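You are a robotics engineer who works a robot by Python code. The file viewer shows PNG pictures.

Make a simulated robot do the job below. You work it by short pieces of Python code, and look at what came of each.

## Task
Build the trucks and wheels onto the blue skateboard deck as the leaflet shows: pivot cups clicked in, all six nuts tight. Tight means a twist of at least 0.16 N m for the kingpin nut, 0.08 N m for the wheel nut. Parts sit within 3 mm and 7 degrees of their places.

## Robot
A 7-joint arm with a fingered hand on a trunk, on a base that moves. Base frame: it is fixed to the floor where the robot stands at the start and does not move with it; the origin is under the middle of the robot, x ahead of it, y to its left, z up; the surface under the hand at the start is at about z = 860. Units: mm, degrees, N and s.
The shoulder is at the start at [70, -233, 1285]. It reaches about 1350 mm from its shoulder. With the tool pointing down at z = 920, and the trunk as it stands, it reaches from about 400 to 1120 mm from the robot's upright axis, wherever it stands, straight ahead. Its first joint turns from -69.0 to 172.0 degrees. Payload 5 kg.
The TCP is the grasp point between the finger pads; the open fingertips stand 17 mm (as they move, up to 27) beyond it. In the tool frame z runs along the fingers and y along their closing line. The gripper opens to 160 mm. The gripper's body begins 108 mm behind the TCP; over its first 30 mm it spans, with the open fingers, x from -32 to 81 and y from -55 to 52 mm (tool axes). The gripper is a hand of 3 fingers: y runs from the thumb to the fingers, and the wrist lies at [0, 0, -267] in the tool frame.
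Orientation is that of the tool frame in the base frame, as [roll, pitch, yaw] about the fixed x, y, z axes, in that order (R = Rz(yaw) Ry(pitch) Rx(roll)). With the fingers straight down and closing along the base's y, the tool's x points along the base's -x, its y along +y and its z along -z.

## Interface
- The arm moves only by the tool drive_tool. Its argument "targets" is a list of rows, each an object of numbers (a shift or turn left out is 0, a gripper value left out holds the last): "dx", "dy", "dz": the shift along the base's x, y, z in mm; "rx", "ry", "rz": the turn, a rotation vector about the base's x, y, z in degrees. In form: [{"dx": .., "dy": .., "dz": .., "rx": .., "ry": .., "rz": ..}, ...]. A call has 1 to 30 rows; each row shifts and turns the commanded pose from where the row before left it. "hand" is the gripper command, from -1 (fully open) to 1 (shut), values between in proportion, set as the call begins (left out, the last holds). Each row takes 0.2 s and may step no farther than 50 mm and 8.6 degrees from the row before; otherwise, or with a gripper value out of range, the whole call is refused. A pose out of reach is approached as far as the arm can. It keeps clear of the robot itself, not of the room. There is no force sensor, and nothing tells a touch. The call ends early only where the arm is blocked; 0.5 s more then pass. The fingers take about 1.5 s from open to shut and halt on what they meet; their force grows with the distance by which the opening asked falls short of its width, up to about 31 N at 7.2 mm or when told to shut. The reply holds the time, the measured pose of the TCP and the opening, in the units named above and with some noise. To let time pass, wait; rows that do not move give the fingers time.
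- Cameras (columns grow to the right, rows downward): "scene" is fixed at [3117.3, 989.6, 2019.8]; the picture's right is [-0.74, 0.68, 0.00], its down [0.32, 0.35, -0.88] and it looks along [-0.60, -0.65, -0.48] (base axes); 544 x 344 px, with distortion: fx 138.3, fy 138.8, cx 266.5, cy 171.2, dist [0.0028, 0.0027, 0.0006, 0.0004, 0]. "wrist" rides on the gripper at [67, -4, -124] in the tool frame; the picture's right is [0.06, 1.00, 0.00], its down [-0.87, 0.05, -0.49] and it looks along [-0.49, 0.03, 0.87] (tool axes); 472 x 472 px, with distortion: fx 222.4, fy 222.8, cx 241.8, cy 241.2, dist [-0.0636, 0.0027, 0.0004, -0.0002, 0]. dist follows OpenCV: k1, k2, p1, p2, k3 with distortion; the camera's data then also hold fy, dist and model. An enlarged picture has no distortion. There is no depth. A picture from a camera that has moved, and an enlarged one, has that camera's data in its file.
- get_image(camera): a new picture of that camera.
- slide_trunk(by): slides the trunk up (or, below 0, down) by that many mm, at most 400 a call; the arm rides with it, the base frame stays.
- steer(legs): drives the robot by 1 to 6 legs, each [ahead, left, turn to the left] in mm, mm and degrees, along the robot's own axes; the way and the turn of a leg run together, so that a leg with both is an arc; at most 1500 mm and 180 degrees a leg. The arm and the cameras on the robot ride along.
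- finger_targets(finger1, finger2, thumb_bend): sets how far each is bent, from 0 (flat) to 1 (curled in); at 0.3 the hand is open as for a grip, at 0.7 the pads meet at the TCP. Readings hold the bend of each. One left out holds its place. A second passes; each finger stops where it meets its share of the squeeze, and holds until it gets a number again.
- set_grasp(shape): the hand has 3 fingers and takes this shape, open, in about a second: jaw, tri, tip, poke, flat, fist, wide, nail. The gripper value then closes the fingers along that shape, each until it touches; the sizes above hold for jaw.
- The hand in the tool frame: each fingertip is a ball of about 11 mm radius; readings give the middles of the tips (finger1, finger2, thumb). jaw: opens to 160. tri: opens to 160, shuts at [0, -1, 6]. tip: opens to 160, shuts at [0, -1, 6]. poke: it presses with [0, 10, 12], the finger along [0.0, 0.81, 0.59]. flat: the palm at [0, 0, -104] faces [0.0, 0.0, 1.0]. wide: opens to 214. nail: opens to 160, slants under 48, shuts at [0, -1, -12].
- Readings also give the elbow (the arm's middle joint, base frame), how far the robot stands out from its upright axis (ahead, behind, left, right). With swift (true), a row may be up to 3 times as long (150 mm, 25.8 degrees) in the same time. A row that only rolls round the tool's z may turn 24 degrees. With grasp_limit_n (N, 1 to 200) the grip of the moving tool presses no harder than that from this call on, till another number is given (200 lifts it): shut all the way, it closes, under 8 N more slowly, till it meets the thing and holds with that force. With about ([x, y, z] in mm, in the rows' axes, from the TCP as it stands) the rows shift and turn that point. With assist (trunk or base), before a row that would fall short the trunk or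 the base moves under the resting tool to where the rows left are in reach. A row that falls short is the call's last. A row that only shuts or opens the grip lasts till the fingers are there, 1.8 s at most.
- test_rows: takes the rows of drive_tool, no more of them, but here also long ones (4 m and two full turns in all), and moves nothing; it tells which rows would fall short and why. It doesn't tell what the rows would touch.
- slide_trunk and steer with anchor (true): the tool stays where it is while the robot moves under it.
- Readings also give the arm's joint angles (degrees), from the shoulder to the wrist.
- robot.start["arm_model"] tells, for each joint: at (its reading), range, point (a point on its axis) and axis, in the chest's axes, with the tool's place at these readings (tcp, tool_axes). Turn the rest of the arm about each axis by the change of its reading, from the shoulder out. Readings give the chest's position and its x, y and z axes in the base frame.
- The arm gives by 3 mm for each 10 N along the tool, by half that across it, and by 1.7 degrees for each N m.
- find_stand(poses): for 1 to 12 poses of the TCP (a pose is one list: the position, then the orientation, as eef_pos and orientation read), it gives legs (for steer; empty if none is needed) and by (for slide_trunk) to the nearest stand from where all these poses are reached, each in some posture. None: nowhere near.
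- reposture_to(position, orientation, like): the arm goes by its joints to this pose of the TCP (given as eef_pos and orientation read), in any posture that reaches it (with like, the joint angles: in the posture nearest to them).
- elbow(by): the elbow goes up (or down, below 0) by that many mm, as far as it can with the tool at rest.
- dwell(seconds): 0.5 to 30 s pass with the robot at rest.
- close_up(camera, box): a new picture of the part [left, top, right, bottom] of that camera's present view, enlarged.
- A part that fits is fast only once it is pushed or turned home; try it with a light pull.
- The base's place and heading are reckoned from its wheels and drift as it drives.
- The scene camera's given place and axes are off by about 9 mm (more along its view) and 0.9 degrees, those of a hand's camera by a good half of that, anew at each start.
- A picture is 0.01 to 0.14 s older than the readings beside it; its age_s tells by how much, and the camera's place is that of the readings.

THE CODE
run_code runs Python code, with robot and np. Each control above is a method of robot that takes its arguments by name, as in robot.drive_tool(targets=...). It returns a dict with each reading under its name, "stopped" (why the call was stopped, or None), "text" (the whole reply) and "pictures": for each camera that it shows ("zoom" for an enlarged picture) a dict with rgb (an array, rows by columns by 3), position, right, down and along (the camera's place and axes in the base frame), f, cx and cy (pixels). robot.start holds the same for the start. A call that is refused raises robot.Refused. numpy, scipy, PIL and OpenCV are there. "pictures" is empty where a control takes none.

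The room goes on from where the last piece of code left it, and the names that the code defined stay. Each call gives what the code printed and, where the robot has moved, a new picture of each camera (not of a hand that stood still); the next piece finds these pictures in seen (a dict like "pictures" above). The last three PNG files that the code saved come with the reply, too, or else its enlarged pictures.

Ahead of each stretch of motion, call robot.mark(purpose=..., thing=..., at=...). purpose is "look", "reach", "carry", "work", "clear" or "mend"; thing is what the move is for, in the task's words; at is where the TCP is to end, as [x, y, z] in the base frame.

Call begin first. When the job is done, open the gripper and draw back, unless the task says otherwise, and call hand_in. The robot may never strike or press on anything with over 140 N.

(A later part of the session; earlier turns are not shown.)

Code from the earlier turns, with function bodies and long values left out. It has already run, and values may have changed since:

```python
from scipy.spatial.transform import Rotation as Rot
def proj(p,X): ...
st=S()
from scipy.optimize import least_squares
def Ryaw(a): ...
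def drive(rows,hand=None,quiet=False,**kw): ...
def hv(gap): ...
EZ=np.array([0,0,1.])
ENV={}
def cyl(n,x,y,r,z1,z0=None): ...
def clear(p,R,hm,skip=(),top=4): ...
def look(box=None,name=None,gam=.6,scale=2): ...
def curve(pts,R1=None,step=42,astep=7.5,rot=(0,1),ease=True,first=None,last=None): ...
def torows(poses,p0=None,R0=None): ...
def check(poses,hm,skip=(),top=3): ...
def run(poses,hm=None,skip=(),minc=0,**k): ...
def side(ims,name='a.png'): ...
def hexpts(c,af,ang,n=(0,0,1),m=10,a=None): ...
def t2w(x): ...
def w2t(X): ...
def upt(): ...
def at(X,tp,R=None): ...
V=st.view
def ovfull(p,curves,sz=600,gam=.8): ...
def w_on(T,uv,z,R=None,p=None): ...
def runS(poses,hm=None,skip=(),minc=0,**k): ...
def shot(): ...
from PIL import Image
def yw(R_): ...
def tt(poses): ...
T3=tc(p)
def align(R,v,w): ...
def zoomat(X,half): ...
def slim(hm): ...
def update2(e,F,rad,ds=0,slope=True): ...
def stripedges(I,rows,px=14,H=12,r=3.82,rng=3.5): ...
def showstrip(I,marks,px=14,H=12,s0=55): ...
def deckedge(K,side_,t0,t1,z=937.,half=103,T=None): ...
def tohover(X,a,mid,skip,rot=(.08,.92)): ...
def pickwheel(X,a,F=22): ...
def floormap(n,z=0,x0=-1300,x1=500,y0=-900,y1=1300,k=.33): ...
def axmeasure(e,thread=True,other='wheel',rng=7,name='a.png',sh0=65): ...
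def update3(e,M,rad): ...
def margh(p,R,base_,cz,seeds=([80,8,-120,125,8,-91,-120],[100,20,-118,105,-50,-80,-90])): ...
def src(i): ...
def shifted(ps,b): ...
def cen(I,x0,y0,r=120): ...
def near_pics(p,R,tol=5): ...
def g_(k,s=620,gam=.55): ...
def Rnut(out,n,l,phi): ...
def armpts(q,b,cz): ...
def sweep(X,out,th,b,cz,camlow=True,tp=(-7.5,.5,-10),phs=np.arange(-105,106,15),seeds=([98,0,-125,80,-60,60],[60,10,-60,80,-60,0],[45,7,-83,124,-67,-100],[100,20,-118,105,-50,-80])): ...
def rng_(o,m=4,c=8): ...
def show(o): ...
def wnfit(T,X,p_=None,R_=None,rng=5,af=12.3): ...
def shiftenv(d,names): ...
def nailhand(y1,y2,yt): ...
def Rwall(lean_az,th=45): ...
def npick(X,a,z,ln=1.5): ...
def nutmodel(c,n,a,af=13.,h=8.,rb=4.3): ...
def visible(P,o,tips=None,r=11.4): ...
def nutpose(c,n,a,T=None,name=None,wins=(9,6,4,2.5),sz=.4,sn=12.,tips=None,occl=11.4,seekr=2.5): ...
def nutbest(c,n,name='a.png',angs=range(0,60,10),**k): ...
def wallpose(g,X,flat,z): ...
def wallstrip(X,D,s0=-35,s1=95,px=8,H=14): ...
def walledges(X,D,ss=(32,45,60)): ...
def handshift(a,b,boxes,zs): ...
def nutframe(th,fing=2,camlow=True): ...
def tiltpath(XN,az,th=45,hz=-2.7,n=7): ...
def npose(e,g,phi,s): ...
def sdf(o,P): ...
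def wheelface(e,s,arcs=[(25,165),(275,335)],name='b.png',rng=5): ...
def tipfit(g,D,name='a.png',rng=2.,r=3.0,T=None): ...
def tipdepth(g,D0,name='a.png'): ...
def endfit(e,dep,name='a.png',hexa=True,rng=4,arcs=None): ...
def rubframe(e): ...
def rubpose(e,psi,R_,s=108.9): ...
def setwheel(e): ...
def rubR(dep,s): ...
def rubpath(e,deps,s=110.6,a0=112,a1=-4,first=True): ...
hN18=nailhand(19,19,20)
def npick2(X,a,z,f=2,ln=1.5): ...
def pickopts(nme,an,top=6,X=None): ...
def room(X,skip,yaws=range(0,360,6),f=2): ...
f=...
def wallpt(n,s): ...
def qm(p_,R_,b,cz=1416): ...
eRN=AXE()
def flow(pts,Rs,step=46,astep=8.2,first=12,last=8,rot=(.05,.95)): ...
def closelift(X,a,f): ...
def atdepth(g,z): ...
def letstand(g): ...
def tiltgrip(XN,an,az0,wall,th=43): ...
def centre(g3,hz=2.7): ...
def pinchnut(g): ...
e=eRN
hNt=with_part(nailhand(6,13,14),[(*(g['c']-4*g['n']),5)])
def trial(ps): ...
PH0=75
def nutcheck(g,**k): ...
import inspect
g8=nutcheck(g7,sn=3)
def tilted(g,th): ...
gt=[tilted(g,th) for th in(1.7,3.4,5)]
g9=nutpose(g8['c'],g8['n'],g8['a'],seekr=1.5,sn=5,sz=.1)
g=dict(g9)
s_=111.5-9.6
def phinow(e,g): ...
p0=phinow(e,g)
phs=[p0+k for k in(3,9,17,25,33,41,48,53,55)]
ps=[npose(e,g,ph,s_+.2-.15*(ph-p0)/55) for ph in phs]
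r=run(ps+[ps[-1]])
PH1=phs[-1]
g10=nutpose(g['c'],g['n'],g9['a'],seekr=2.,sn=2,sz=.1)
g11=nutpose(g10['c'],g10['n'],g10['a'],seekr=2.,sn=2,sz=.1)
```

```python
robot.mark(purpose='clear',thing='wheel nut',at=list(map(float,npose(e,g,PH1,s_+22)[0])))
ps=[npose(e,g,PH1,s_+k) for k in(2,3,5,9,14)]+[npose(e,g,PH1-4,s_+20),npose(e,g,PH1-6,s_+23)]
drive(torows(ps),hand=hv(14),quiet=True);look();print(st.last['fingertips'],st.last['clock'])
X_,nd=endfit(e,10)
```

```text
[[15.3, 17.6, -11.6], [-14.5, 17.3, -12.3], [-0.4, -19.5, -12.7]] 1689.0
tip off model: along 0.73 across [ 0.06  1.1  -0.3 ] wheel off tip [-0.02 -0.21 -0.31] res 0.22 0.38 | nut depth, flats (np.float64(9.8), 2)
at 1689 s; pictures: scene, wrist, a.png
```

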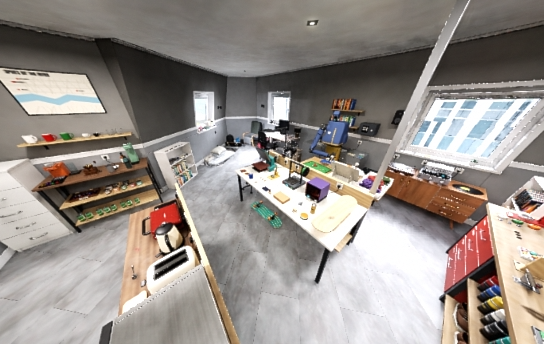

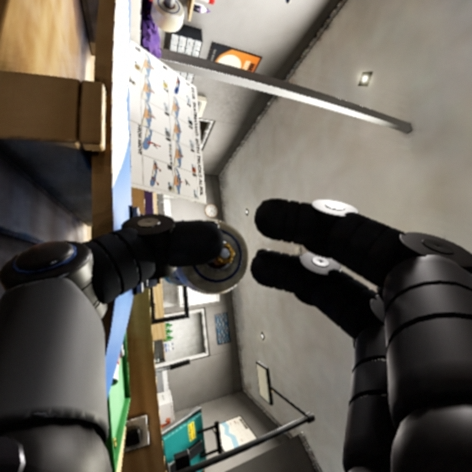

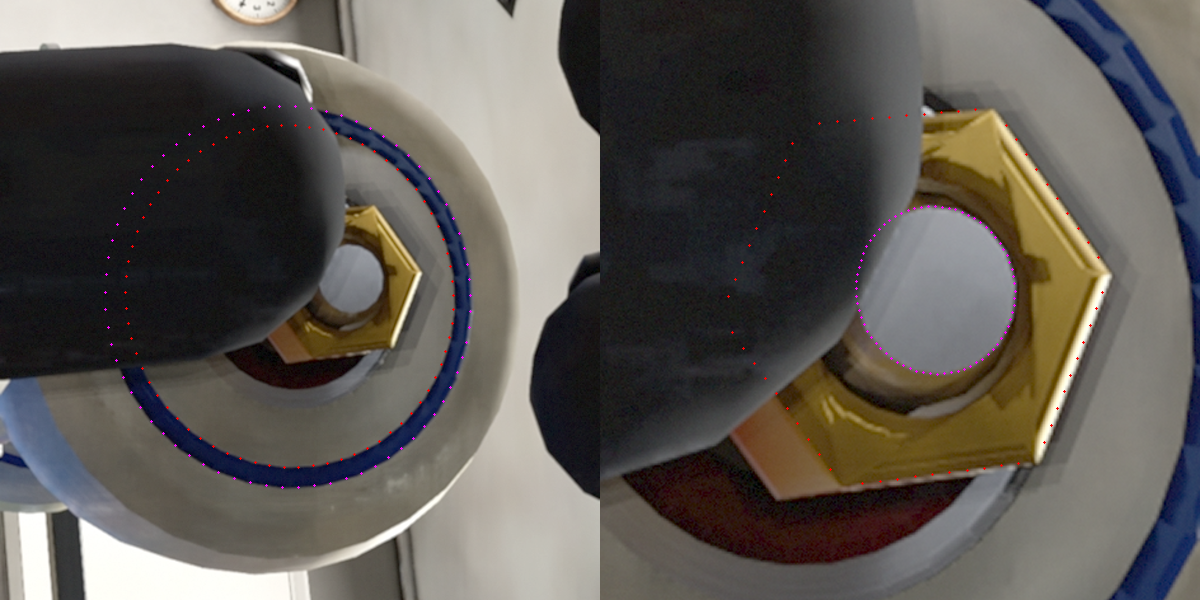

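```python
eRN.A=X_-eRN.out*111.5;NUT={'RN':dict(dep=9.8,fl=2),'RF':dict(dep=10.2,fl=45)}
for k,v in ENV.items():
    if k.startswith(('floor','wall','peg','wnut','post','tool')): print(k,[np.round(x,1).tolist() if not isinstance(x,str) else x for x in v])
```

```text
floor ['box', [904.3, -38.3, 832.8], [[1.0, 0.2, 0.0], [-0.2, 1.0, 0.0], [0.0, 0.0, 1.0]], [162.5, 232.0, 34.2]]
wallL ['box', [947.6, 186.7, 870.0], [[1.0, 0.2, 0.0], [-0.2, 1.0, 0.0], [0.0, 0.0, 1.0]], [162.5, 2.0, 11.5]]
wallR ['box', [860.1, -262.5, 870.0], [[1.0, 0.2, 0.0], [-0.2, 1.0, 0.0], [0.0, 0.0, 1.0]], [161.5, 2.0, 11.5]]
wallN ['box', [743.9, -7.4, 870.0], [[1.0, 0.2, 0.0], [-0.2, 1.0, 0.0], [0.0, 0.0, 1.0]], [2.0, 232.0, 11.5]]
wallF ['box', [1058.2, -66.9, 870.0], [[1.0, 0.2, 0.0], [-0.2, 1.0, 0.0], [0.0, 0.0, 1.0]], [2.0, 231.0, 11.5]]
peg1 ['cyl', [860.2, -14.8], 7.8, 866.0, 873.5]
peg2 ['cyl', [871.2, 39.5], 7.8, 866.0, 873.5]
peg3 ['cyl', [882.7, 93.0], 7.8, 866.0, 873.5]
peg4 ['cyl', [892.9, 146.0], 7.8, 866.0, 873.5]
wnutA ['cyl', [771.3, -233.0], 7.4, 866.3, 875.0]
wnutB ['cyl', [861.1, 190.9], 7.5, 866.0, 874.3]
toolstem ['cap', [771.4, -124.2, 877.5], [854.3, -71.4, 877.5], 11]
toolbar ['cap', [893.5, -129.8, 877.5], [847.8, -46.6, 877.5], 11]
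post1 ['cyl', [934.8, 62.0], 10, 866.0, 895.0]
peg4s ['cyl', [892.9, 146.0], 3.9, 866.0, 881.0]
post2 ['cyl', [1006.9, 49.9], 10, 866.3, 894.5]
peg1s ['cyl', [860.2, -14.8], 3.9, 866.0, 881.0]
peg2s ['cyl', [871.2, 39.5], 3.9, 866.0, 881.0]
peg3s ['cyl', [882.7, 93.0], 3.9, 866.0, 881.0]
post1s ['cyl', [934.8, 62.0], 4.5, 866.0, 900.0]
post2s ['cyl', [1006.9, 49.9], 4.5, 866.0, 901.0]
at 1689 s; pictures: none, as the robot has not moved
```

```python
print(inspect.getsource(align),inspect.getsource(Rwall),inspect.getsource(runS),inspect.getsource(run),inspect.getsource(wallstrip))
for X in([778,-195],[795,-195],[810,-195],[790,-185]):
    print(X,[[(a,round(c)) for a,c in room(np.r_[X,0],['wnutA'],range(-75,31,15),f)] for f in(1,2)])
print([ (az,round(yw(align(Rwall(az,43),np.array([0,0,1.]),-EZ)))) for az in(256,169,167)])
Rdrag=lambda a,lx=8,ly=14:align(Ryaw(a),np.array([np.tan(np.radians(lx)),np.tan(np.radians(ly)),1.])/np.linalg.norm([np.tan(np.radians(lx)),np.tan(np.radians(ly)),1.]),-EZ)
DR_=ENV['wallR'][2][:,0];NR_=np.cross(EZ,DR_);XA=np.r_[ENV['wnutA'][1],874.3];tF1=np.array([15,20,-12.]);RA=Rdrag(-11)
Pd=(at(XA+1.2*NR_+[0,0,10.55],tF1,RA),RA);print(clear(*Pd,hN18,['floor','bench'],5))
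Ph=(Pd[0]+22*DR_+14*NR_+[0,0,24],RA)
ps=flow([st.p+[-8,-30,14],[500,-90,1040],[680,-190,1010],Ph[0]+[-12,0,22],Ph[0]],[RA],rot=(.15,.9),first=10,last=7)
print(len(ps),check(ps,hN18,[],4),tt(ps)[:200])
```

```text
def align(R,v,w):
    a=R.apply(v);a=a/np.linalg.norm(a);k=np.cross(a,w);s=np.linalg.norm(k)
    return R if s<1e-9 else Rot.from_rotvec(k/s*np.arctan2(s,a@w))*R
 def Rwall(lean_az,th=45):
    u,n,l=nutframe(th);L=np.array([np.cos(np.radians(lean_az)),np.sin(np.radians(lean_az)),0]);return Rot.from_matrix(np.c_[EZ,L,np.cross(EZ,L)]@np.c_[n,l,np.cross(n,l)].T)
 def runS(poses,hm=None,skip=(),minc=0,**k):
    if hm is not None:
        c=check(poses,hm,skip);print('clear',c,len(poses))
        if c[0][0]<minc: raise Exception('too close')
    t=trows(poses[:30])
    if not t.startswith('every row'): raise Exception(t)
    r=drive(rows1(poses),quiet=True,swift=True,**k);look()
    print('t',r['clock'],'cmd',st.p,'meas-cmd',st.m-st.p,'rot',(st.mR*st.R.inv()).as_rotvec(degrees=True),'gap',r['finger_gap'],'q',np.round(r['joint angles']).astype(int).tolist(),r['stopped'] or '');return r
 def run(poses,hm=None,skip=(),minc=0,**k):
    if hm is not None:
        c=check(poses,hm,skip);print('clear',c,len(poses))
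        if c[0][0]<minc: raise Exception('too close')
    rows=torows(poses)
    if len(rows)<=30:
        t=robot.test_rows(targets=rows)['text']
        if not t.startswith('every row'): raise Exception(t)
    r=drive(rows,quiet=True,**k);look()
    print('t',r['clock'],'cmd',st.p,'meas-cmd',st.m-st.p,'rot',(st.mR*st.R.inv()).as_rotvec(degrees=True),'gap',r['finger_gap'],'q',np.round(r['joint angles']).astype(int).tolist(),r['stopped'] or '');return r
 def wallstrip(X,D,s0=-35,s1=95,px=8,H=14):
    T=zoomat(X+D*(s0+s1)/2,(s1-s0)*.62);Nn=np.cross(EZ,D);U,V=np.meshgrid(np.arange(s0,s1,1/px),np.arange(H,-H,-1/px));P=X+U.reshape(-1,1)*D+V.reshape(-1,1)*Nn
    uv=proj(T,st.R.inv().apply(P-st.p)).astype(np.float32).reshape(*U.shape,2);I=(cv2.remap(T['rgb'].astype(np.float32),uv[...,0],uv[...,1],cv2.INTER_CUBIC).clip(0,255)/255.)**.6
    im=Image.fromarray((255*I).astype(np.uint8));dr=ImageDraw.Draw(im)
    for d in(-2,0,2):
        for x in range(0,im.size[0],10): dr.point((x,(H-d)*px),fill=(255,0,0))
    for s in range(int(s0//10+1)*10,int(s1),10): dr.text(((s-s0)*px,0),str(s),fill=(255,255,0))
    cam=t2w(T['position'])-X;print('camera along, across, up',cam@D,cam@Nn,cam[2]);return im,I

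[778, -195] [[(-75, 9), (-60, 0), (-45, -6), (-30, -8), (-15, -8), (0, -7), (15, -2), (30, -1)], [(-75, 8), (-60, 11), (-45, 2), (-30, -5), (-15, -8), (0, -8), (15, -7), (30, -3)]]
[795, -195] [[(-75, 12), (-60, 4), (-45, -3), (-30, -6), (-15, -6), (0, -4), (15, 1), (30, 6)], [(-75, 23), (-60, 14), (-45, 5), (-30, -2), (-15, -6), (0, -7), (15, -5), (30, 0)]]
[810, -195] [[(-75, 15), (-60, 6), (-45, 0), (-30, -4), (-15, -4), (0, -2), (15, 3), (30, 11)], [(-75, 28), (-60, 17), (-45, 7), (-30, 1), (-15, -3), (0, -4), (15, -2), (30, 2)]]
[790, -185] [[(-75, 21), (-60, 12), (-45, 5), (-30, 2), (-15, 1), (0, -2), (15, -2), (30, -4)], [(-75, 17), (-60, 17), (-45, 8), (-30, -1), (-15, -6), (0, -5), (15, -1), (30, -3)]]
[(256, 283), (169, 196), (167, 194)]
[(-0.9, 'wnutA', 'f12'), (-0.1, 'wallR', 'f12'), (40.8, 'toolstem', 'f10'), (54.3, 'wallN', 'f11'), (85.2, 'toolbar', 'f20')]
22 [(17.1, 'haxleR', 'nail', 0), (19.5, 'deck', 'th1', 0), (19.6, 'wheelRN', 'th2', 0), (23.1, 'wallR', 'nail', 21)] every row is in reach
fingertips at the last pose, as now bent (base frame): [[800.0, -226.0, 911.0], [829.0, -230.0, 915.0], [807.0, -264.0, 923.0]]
at 1689 s; pictures: scene, wrist
```

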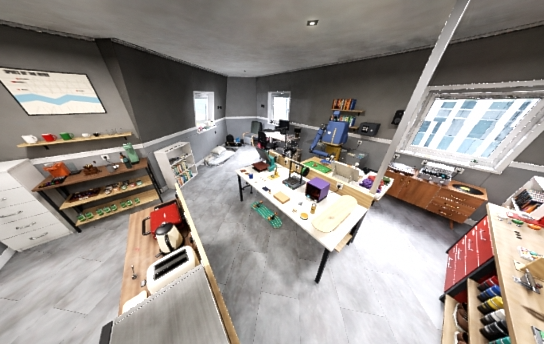

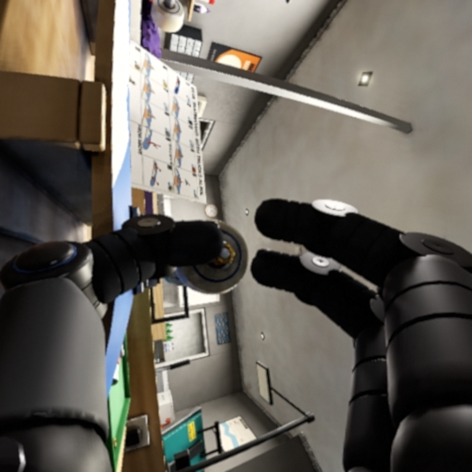

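```python
robot.mark(purpose='reach',thing='wheel nut',at=list(map(float,Pd[0])))
r=run(ps+[ps[-1]],hN18,[],minc=5,hand=hv(18));print(r['fingertips'],r['elbow'])
T=zoomat(XA,34);W,an,g_1=wnfit(T,XA,rng=9,af=12.6);print(W,an,g_1['sc'])
T2=zoomat(XA,80);side([ovfull(T,g_1['curves'],600,.7),ovfull(T2,[],600,.7)],'a.png')
Xw_=ENV['wallR'][1]+DR_*((W-ENV['wallR'][1])@DR_);Xw_[2]=881.5;im,I=wallstrip(Xw_,DR_,s0=-50,s1=25,px=14,H=24);im.save('b.png');print((W-Xw_)@NR_)
```

```text
clear [(17.1, 'haxleR', 'nail', 0), (19.5, 'deck', 'th1', 0), (19.6, 'wheelRN', 'th2', 0)] 23
t 1694.2 cmd [ 807.45 -247.    904.13] meas-cmd [ 4.46 -1.1   1.51] rot [ 0.13 -0.03 -0.37] gap 17.1 q [97, 8, -123, 80, -72, 2, 84] 
[[14.4, 18.6, -12.3], [-15.0, 20.2, -12.0], [0.1, -21.4, -12.7]] [593.6, -482.3, 1462.3]
[ 765.21 -235.74  874.3 ] 31.47637586214559 32
camera along, across, up -30.391051846774378 29.733544181442713 126.89561766370412
8.279737191732723
at 1694 s; pictures: scene, wrist, a.png, b.png
```

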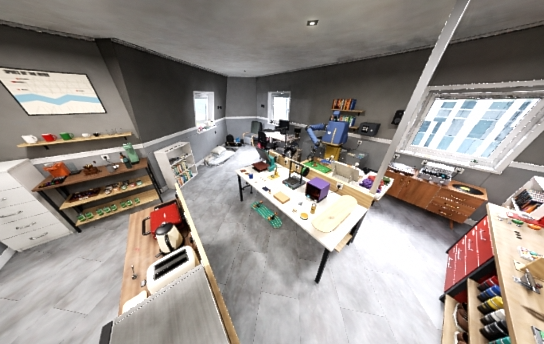

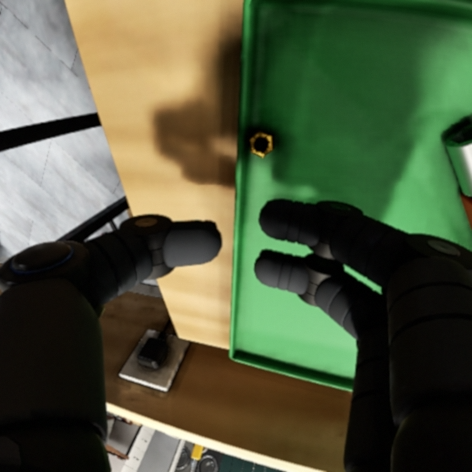

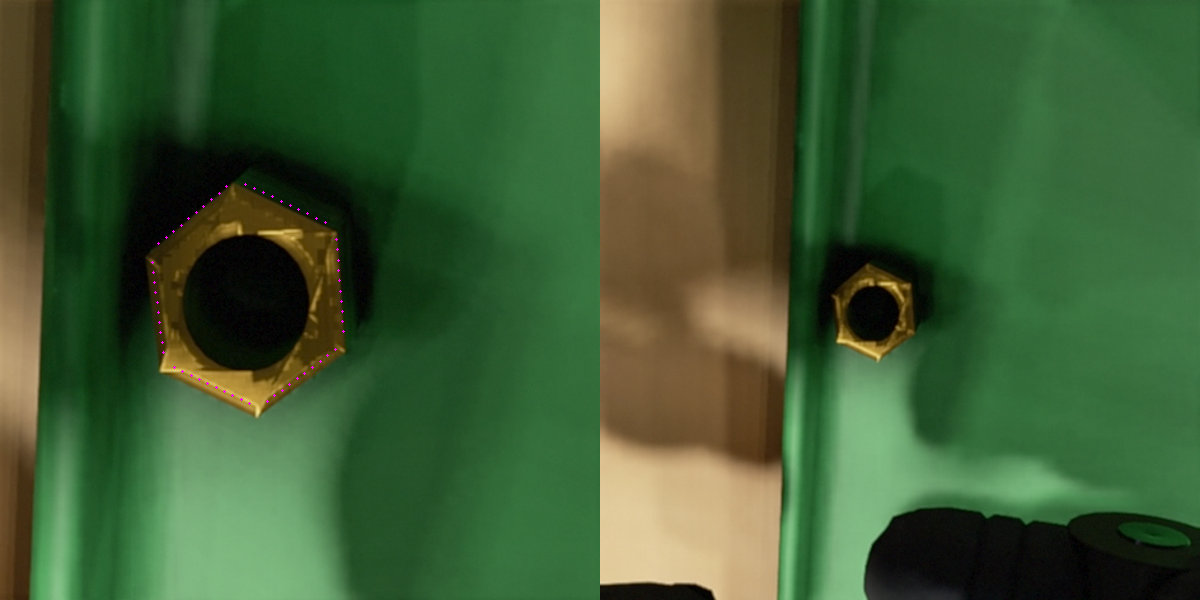

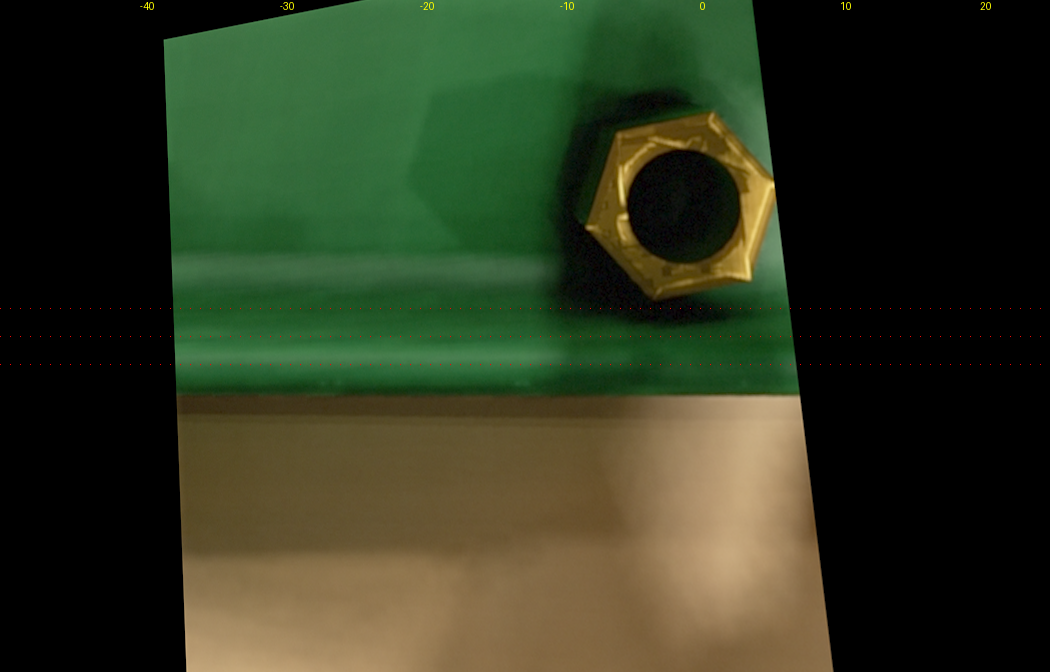

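```python
XA=W+.4*DR_-.2*NR_;shiftenv(np.r_[-5.5*DR_[:2]-2.2*NR_[:2],0],TRN:=[n for n in ENV if n.startswith(('floor','wall','peg','wnut','post','tool'))]);cyl('wnutA',XA[0],XA[1],7.4,866.3,874.3)
tF1=np.array([14.8,18.8,-12.2]);dp=lambda k,h:(at(XA+k*NR_+[0,0,10.8+h],tF1,RA),RA)
print(clear(*dp(2.5,0),nailhand(18.8,20.2,21.4),['floor','bench'],3))
run(curve([dp(8,13)[0]+8*DR_,dp(3,3)[0],dp(2.5,1.5)[0]],RA,step=12,first=6,last=2)+[dp(2.5,1.5)]);a_=shot();i1=ovfull(zoomat(XA,40),[],600,.6)
run([dp(2.5,h) for h in(.2,-1.2,-1.2)]);b_=shot();print(st.last['fingertips'])
hs=handshift(a_,b_,[(215,60,260,130),(130,330,200,385),(230,330,300,380)],[881,860,881]);print(hs,b_['p']-a_['p'])
side([i1,ovfull(zoomat(XA,40),[],600,.6)],'a.png')
```

```text
[(0.2, 'wallR', 'f12'), (7.6, 'wnutA', 'f12'), (40.4, 'toolstem', 'f10')]
t 1695.7 cmd [ 777.75 -257.16  881.38] meas-cmd [5.86 0.16 2.36] rot [ 0.22 -0.   -0.28] gap 17.1 q [96, 9, -124, 85, -71, 0, 87] 
t 1696.5 cmd [ 777.75 -257.16  878.68] meas-cmd [ 4.43 -0.88  2.89] rot [ 0.21 -0.02 -0.51] gap 17.1 q [96, 9, -124, 85, -71, 0, 87] 
[[14.4, 18.6, -12.3], [-15.0, 20.2, -12.0], [0.1, -21.4, -12.7]]
[-0.23 -0.28 -2.11] [ 0.   0.  -2.7]
at 1696 s; pictures: scene, wrist, a.png
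```

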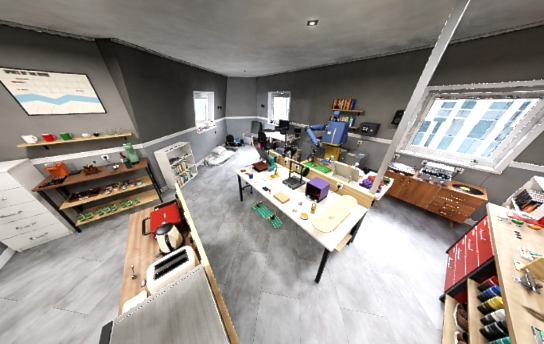

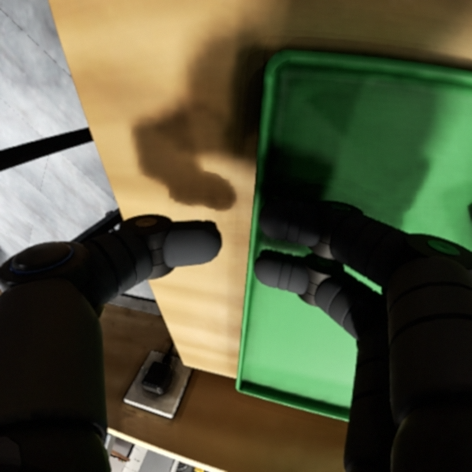

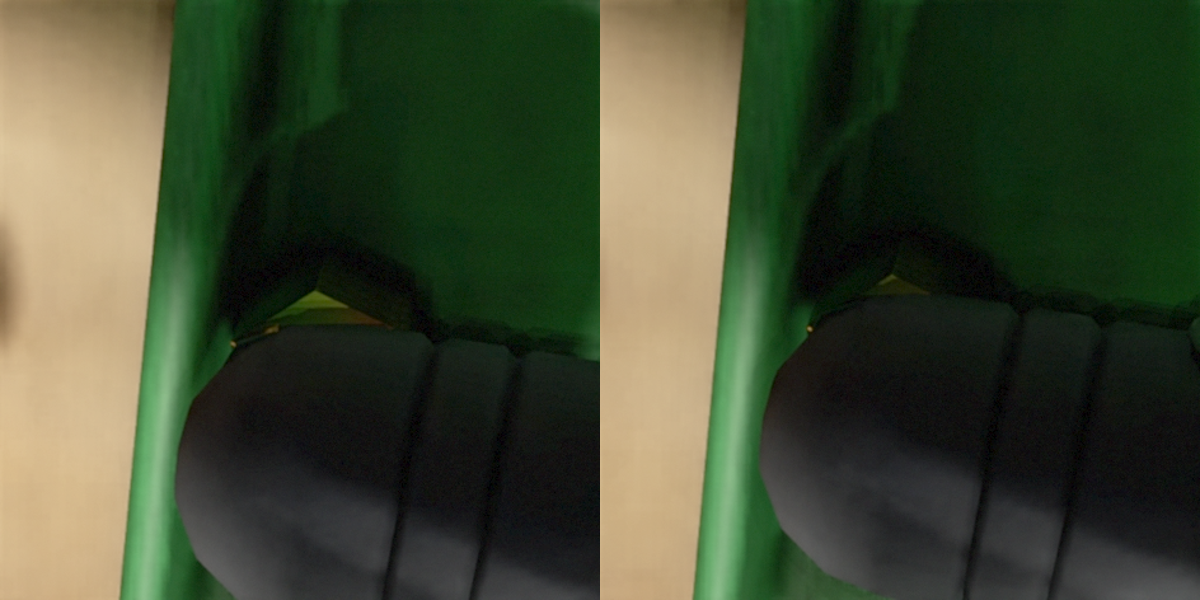

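```python
robot.mark(purpose='work',thing='wheel nut',at=list(map(float,dp(38,-1.6)[0]+14*DR_)))
run([dp(k,-1.7) for k in(3,5,8,11.5,11.5)]);print(st.last['fingertips'])
side([ovfull(zoomat(XA+9*NR_,40),[],600,.5),ovfull(zoomat(XA+9*NR_,90),[],600,.5)],'a.png')
```

```text
t 1697.8 cmd [ 779.46 -248.32  878.18] meas-cmd [ 5.27 -1.02  2.62] rot [ 0.26 -0.14 -0.5 ] gap 17.1 q [96, 8, -123, 84, -72, 0, 87] 
[[14.4, 18.6, -12.3], [-15.0, 20.2, -12.0], [0.1, -21.4, -12.7]]
at 1698 s; pictures: scene, wrist, a.png
```

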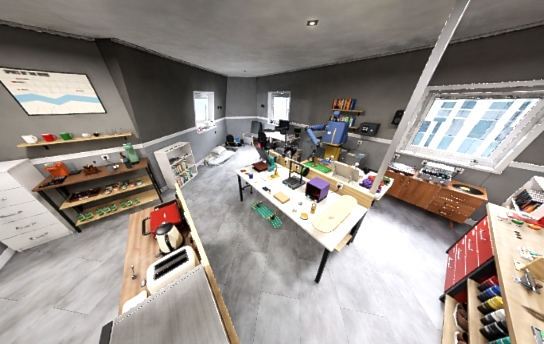

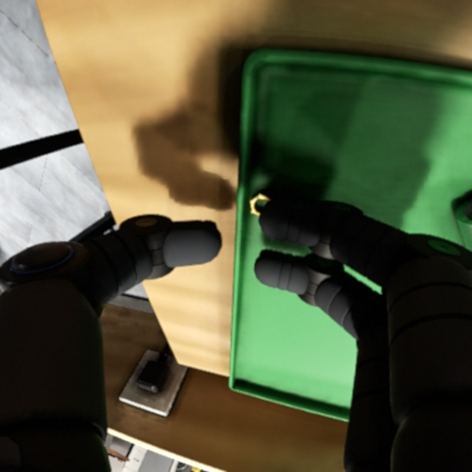

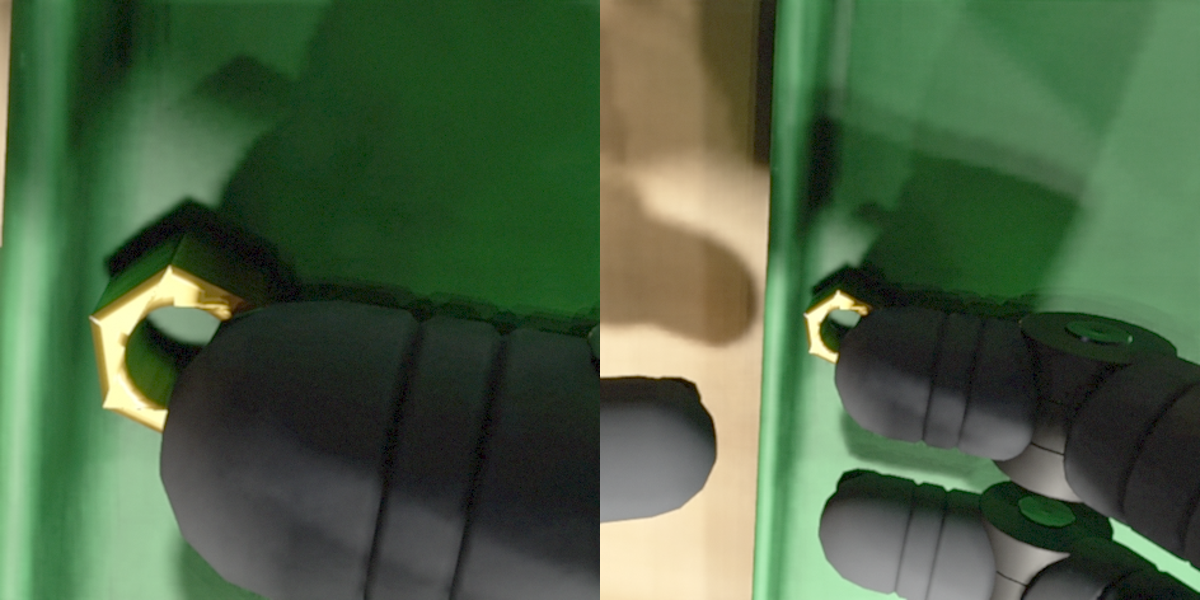

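```python
robot.mark(purpose='mend',thing='wheel nut',at=list(map(float,dp(2.,-3.4)[0])))
run([dp(k,h) for k,h in((10,0),(5.5,.3),(2.2,0),(2,-1.2),(2,-1.2))]);a_=shot()
run([dp(2,h) for h in(-2.6,-3.5,-3.5)]);b_=shot();print(st.last['fingertips']);i1=ovfull(zoomat(XA,40),[],600,.5)
print(handshift(a_,b_,[(250,40,310,90),(130,330,200,385),(230,360,300,410)],[881,860,881]),b_['p']-a_['p'])
robot.mark(purpose='work',thing='wheel nut',at=list(map(float,dp(38,-3.5)[0]+14*DR_)))
run([dp(k,-3.5) for k in(3,5,7.5,7.5)]);print(st.last['fingertips'])
side([i1,ovfull(zoomat(XA+5.5*NR_,40),[],600,.5)],'a.png')
```

```text
t 1699.2 cmd [ 777.66 -257.65  878.68] meas-cmd [ 4.04 -1.31  1.8 ] rot [ 0.32 -0.08 -0.38] gap 17.1 q [96, 9, -123, 85, -71, 0, 87] 
t 1700.0 cmd [ 777.66 -257.65  876.38] meas-cmd [ 5.13 -0.04  1.47] rot [ 0.36 -0.08 -0.39] gap 17.3 q [96, 9, -123, 85, -71, 0, 87] 
[[14.4, 18.6, -12.3], [-15.0, 20.2, -12.0], [0.1, -21.4, -12.7]]
[-0.34  0.39 -2.2 ] [ 0.   0.  -2.3]
t 1700.9 cmd [ 778.7  -252.25  876.38] meas-cmd [ 3.79 -2.24  3.23] rot [ 0.35 -0.05 -0.3 ] gap 17.0 q [96, 9, -123, 84, -72, 0, 87] 
[[14.4, 18.6, -12.3], [-15.0, 20.2, -12.0], [0.1, -21.4, -12.7]]
at 1701 s; pictures: scene, wrist, a.png
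```

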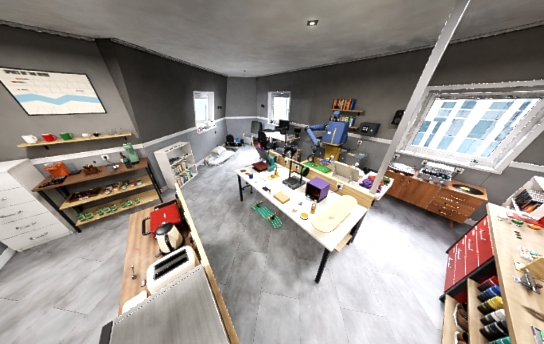

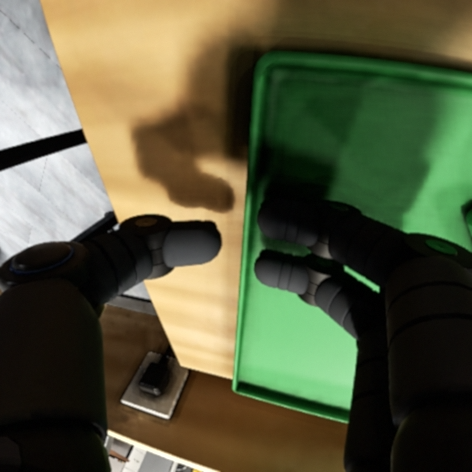

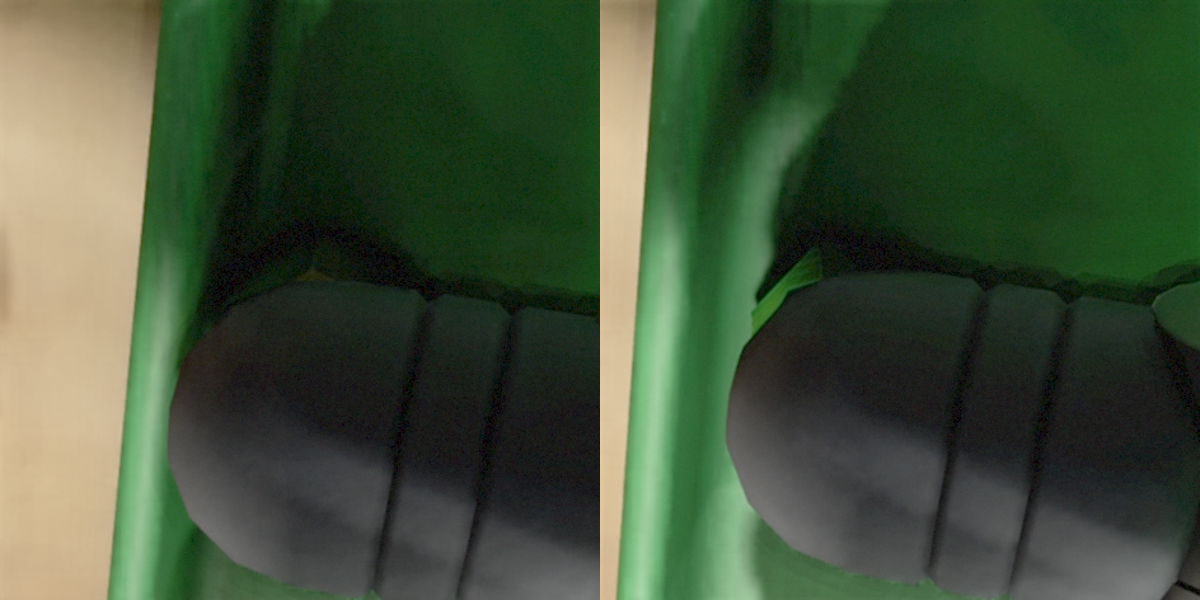

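```python
a_=shot()
run([dp(k,-3.9) for k in(9,11,11)]);print(st.last['fingertips']);b_=shot()
print(handshift(a_,b_,[(240,40,310,90),(130,330,200,385),(225,360,300,410)],[881,860,881]),b_['p']-a_['p'])
T=zoomat(XA+9*NR_,40);ovfull(T,[proj(T,hexpts(w2t(np.r_[XA[:2],z]),13,an,upt(),a=st.R.inv().apply([1.,0,0]))[0]) for z in(866.3,)],900,.4).save('a.png')
```

```text
t 1701.6 cmd [ 779.36 -248.81  875.98] meas-cmd [ 4.9  -0.84  3.76] rot [ 0.4  -0.02 -0.27] gap 17.0 q [96, 8, -123, 84, -72, 0, 86] 
[[14.4, 18.6, -12.3], [-15.0, 20.2, -12.0], [0.1, -21.4, -12.7]]
[ 0.76  3.01 -0.58] [ 0.66  3.44 -0.4 ]
at 1702 s; pictures: scene, wrist, a.png
```

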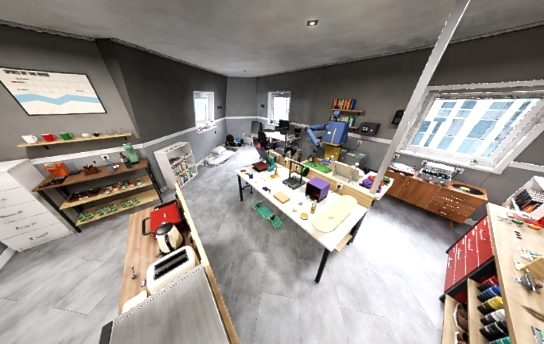

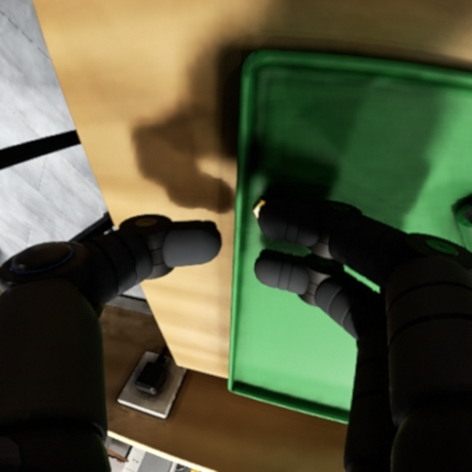

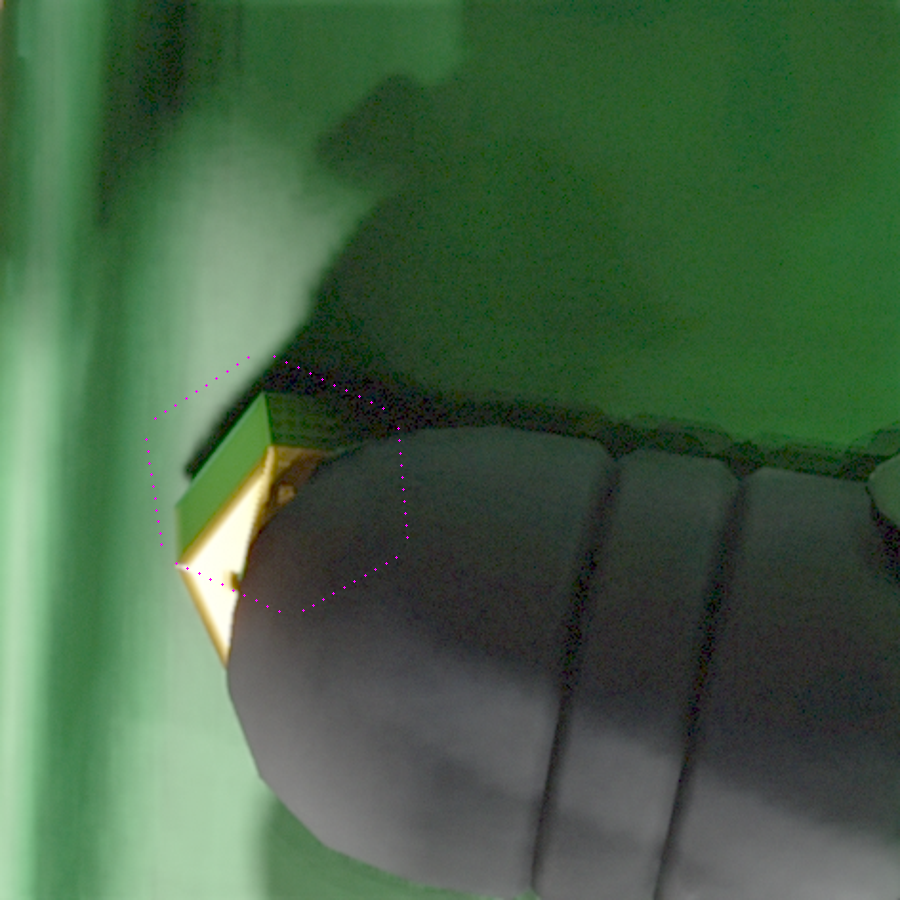

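```python
k_=T['rgb'].shape[1]/900;c1,c2=[w_on(T,np.array(p)*k_-.5,874.3) for p in((272,447),(178,565))];u_=(c2-c1)/np.linalg.norm(c2-c1);n_=np.cross(EZ,u_);n_*=np.sign(n_@NR_);XA2=(c1+c2)/2+6.5*n_
print(np.linalg.norm(c2-c1),XA2,(XA2-XA)@np.c_[DR_,NR_],np.degrees(np.arctan2(n_[1],n_[0]))%60);XA0=XA.copy();XA=XA2
RA1=Rdrag(-11,8,11);RA=Rdrag(-11,8,8)
robot.mark(purpose='mend',thing='wheel nut',at=list(map(float,dp(0,-5)[0])))
k0=(t2w(tF1)-XA)@NR_
ps=[(at(XA+(k0-1)*NR_+[0,0,9.3],tF1,st.R),st.R),(at(XA+4*NR_+[0,0,11],tF1,RA1),RA1),dp(0,0),dp(-.3,-1.5),dp(-.3,-1.5)]
run(ps);a_=shot();PB=[(245,40,310,90),(130,330,200,385),(225,360,300,410)]
for h in(-3.5,-5,-6):
    drive(torows([dp(-.3,h)]*2),quiet=True);look();b_=shot();hs=handshift(a_,b_,PB,[881,860,881]);lag=hs[2]-(b_['p']-a_['p'])[2];print(h,hs,round(lag,2),st.last['fingertips'][0],(st.m-st.p).round(1))
    if lag>1.: break
ovfull(zoomat(XA,40),[],800,.4).save('a.png');hA=h
```

```text
8.108441701924047 [ 766.9  -231.96  874.3 ] [0.54 4.24] 49.8230310110883
t 1703.2 cmd [ 778.86 -255.12  876.27] meas-cmd [5.66 0.36 0.72] rot [ 0.54  0.13 -0.34] gap 18.4 q [96, 13, -122, 88, -66, -2, 86] 
-3.5 [ 0.13 -0.65 -0.6 ] 1.4 [14.8, 19.8, -12.4] [ 5.4 -0.2  3.2]
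at 1704 s; pictures: scene, wrist, a.png
```

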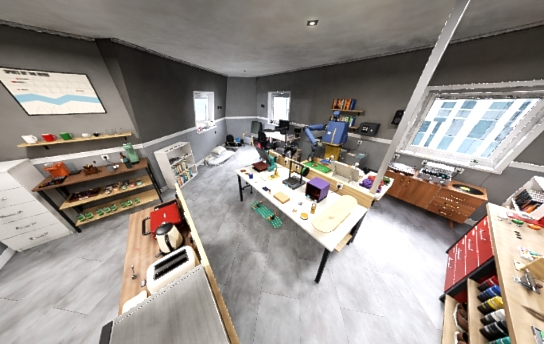

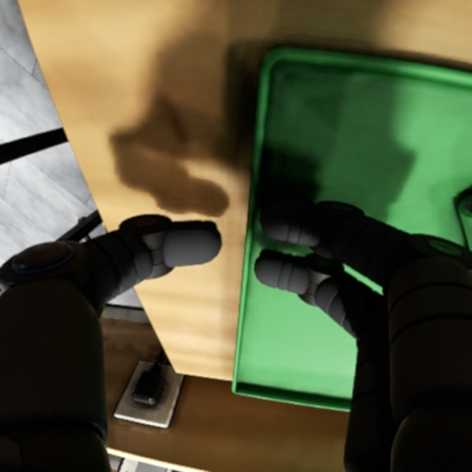

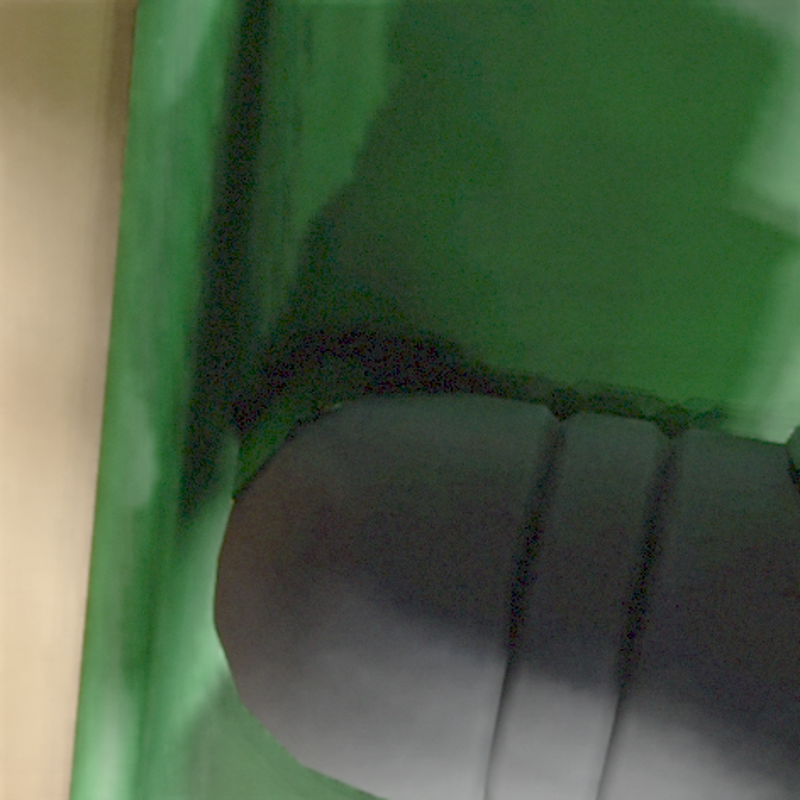

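```python
robot.mark(purpose='work',thing='wheel nut',at=list(map(float,dp(14,-3.5)[0])))
a_=shot();i1=ovfull(zoomat(XA,40),[],600,.4)
run([dp(k,-3.8) for k in(1,3,5.5,5.5)]);print(st.last['fingertips']);b_=shot()
print(handshift(a_,b_,PB,[881,860,881]),b_['p']-a_['p'])
side([i1,ovfull(zoomat(XA+5.8*NR_,40),[],600,.4)],'a.png')
```

```text
t 1704.6 cmd [ 779.96 -249.43  873.97] meas-cmd [ 4.89 -0.39  3.  ] rot [ 0.59  0.13 -0.3 ] gap 17.3 q [96, 13, -122, 88, -66, -2, 86] 
[[14.6, 17.6, -12.2], [-15.0, 20.2, -12.0], [0.1, -21.4, -12.7]]
[ 0.75  5.33 -1.21] [ 1.1  5.7 -0.3]
at 1705 s; pictures: scene, wrist, a.png
```

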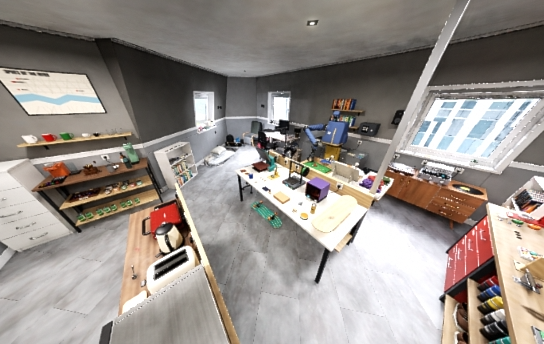

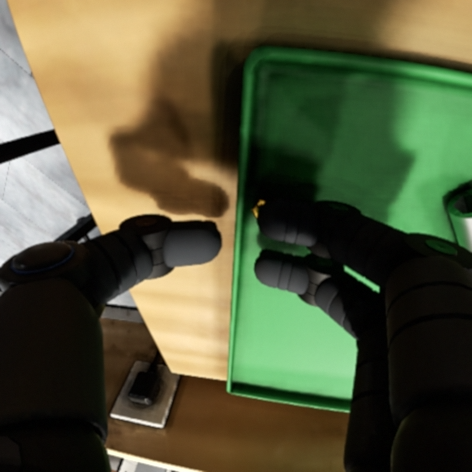

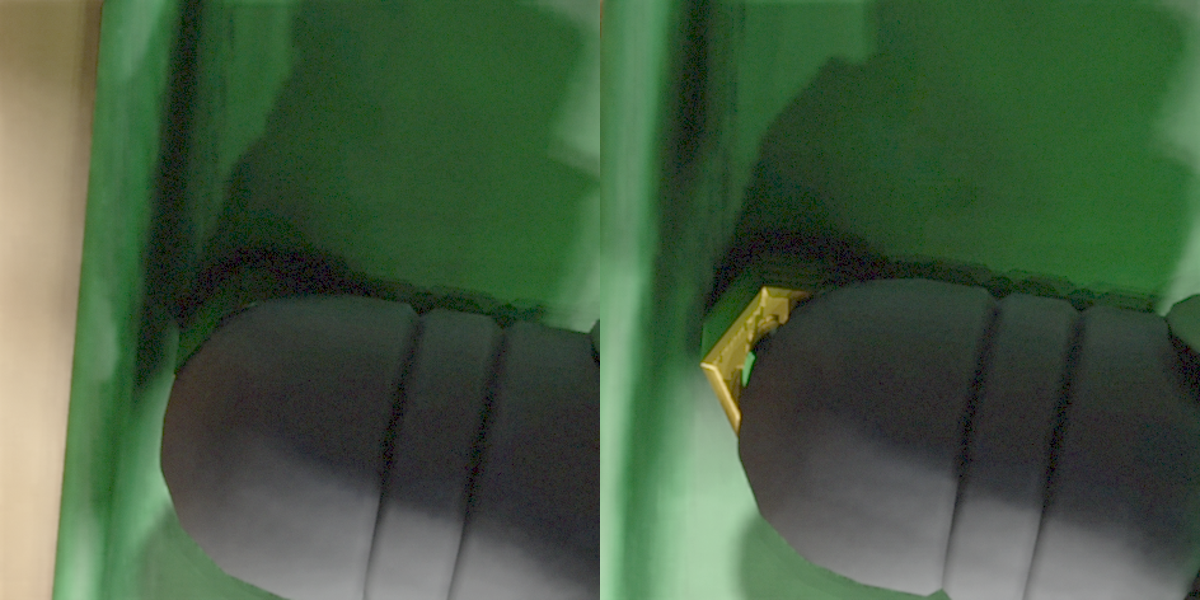

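```python
T=zoomat(XA+5.8*NR_,40);k_=T['rgb'].shape[1]/600;o=np.array(T['position'])
sil=np.array([(138,445),(141,400),(152,365),(172,330),(205,298),(250,282),(300,278),(143,475),(160,512),(200,555),(245,580)])*k_-.5
def ray(T,uv): v=w_on(T,uv,870)-t2w(np.array(T['position']));return st.R.inv().apply(v/np.linalg.norm(v))
V=np.array([ray(T,p) for p in sil]);from scipy.optimize import least_squares
def res_(x): c=np.r_[x[:2],-12.2]-o;return np.linalg.norm(np.cross(V,c),axis=1)-x[2]
f=least_squares(res_,[15,18,9.5]);print('ball',f.x.round(2),f.fun.round(2),st.last['fingertips'][0])
for z in(874.3,872.8):
    C=np.array([w_on(T,np.array(p)*k_-.5,z) for p in((163,287),(101,365))]);u_=(C[1]-C[0])/np.linalg.norm(C[1]-C[0]);n_=np.cross(EZ,u_);n_*=np.sign(n_@NR_);Xc=C.mean(0)+6.5*n_
    print(z,round(np.linalg.norm(C[1]-C[0]),2),Xc.round(2),'from XA',((Xc-XA)@np.c_[DR_,NR_]).round(2),round(np.degrees(np.arctan2(n_[1],n_[0]))%60),'ball - nut',((t2w(np.r_[f.x[:2],-12.2])-Xc)@np.c_[DR_,NR_,EZ]).round(2))
Xw_=XA-12*NR_;Xw_[2]=881.5;im,I=wallstrip(Xw_,DR_,s0=-45,s1=45,px=12,H=24);im.save('b.png')
T3=zoomat(t2w(np.array([0,-14.,-2])),34);Image.fromarray(np.clip((T3['rgb']/255.)**.4*255,0,255).astype('uint8')).resize((700,700)).save('a.png')
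```

```text
Traceback (most recent call last):
  File "code773", line 4, in <module>
    V=np.array([ray(T,p) for p in sil]);from scipy.optimize import least_squares
                ~~~^^^^^
  File "code773", line 3, in ray
    def ray(T,uv): v=w_on(T,uv,870)-t2w(np.array(T['position']));return st.R.inv().apply(v/np.linalg.norm(v))
                     ~~~~^^^^^^^^^^
  File "code211", line 3, in w_on
    R=st.R if R is None else R;p=st.p if p is None else p;o,d=ray(T,*uv);o=R.apply(o)+p;d=R.apply(d);return o+d*(z-o[2])/d[2]
                                                              ~~~^^^^^^^
TypeError: ray() takes 2 positional arguments but 3 were given
at 1705 s; pictures: 5474_zoom.png
```

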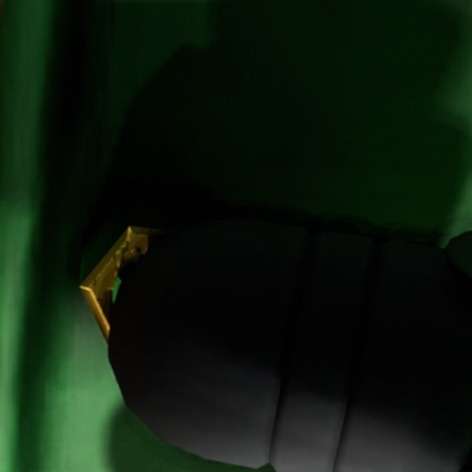

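```python
import ast
def restore(name,upto=772):
    for i in range(upto,0,-1):
        s_=src(i)
        if 'def %s('%name in s_:
            for nd_ in ast.parse(s_).body:
                if isinstance(nd_,ast.FunctionDef) and nd_.name==name:
                    exec(compile(ast.Module([nd_],[]),'code%d'%i,'exec'),globals());print('restored',name,i);return
    print('not found',name)
restore('ray')
V=np.array([ray(T,*p)[1] for p in sil]);V/=np.linalg.norm(V,axis=1)[:,None]
from scipy.optimize import least_squares
def res_b(x): c=np.r_[x[:2],-12.2]-o;return np.linalg.norm(np.cross(V,c),axis=1)-x[2]
fb=least_squares(res_b,[15,18,9.5]);print('ball',fb.x.round(2),fb.fun.round(2),st.last['fingertips'][0])
for z in(874.3,872.8):
    C=np.array([w_on(T,np.array(p)*k_-.5,z) for p in((163,287),(101,365))]);u_=(C[1]-C[0])/np.linalg.norm(C[1]-C[0]);n_=np.cross(EZ,u_);n_*=np.sign(n_@NR_);Xc=C.mean(0)+6.5*n_
    print(z,round(np.linalg.norm(C[1]-C[0]),2),Xc.round(2),'from XA',((Xc-XA)@np.c_[DR_,NR_]).round(2),round(np.degrees(np.arctan2(n_[1],n_[0]))%60),'ball - nut',((t2w(np.r_[fb.x[:2],-12.2])-Xc)@np.c_[DR_,NR_,EZ]).round(2))
Xw_=XA-12*NR_;Xw_[2]=881.5;im,I=wallstrip(Xw_,DR_,s0=-45,s1=45,px=12,H=24);im.save('b.png')
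T3=zoomat(t2w(np.array([0,-14.,-2])),34);Image.fromarray(np.clip((T3['rgb']/255.)**.4*255,0,255).astype('uint8')).resize((700,700)).save('a.png')
```

```text
restored ray 4
ball [15.35 18.32 10.51] [-0.08 -0.09 -0.02  0.13  0.27 -0.04 -0.19 -0.03 -0.06 -0.04  0.15] [14.6, 17.6, -12.2]
874.3 7.76 [ 766.52 -233.14  874.3 ] from XA [-0.15 -1.24] 50 ball - nut [-0.4   6.26  6.99]
872.8 7.87 [ 767.27 -233.36  872.8 ] from XA [ 0.63 -1.31] 50 ball - nut [-1.18  6.34  8.49]
camera along, across, up -58.16971840816096 10.365321001406683 98.56209134751248
at 1705 s; pictures: b.png, a.png
```

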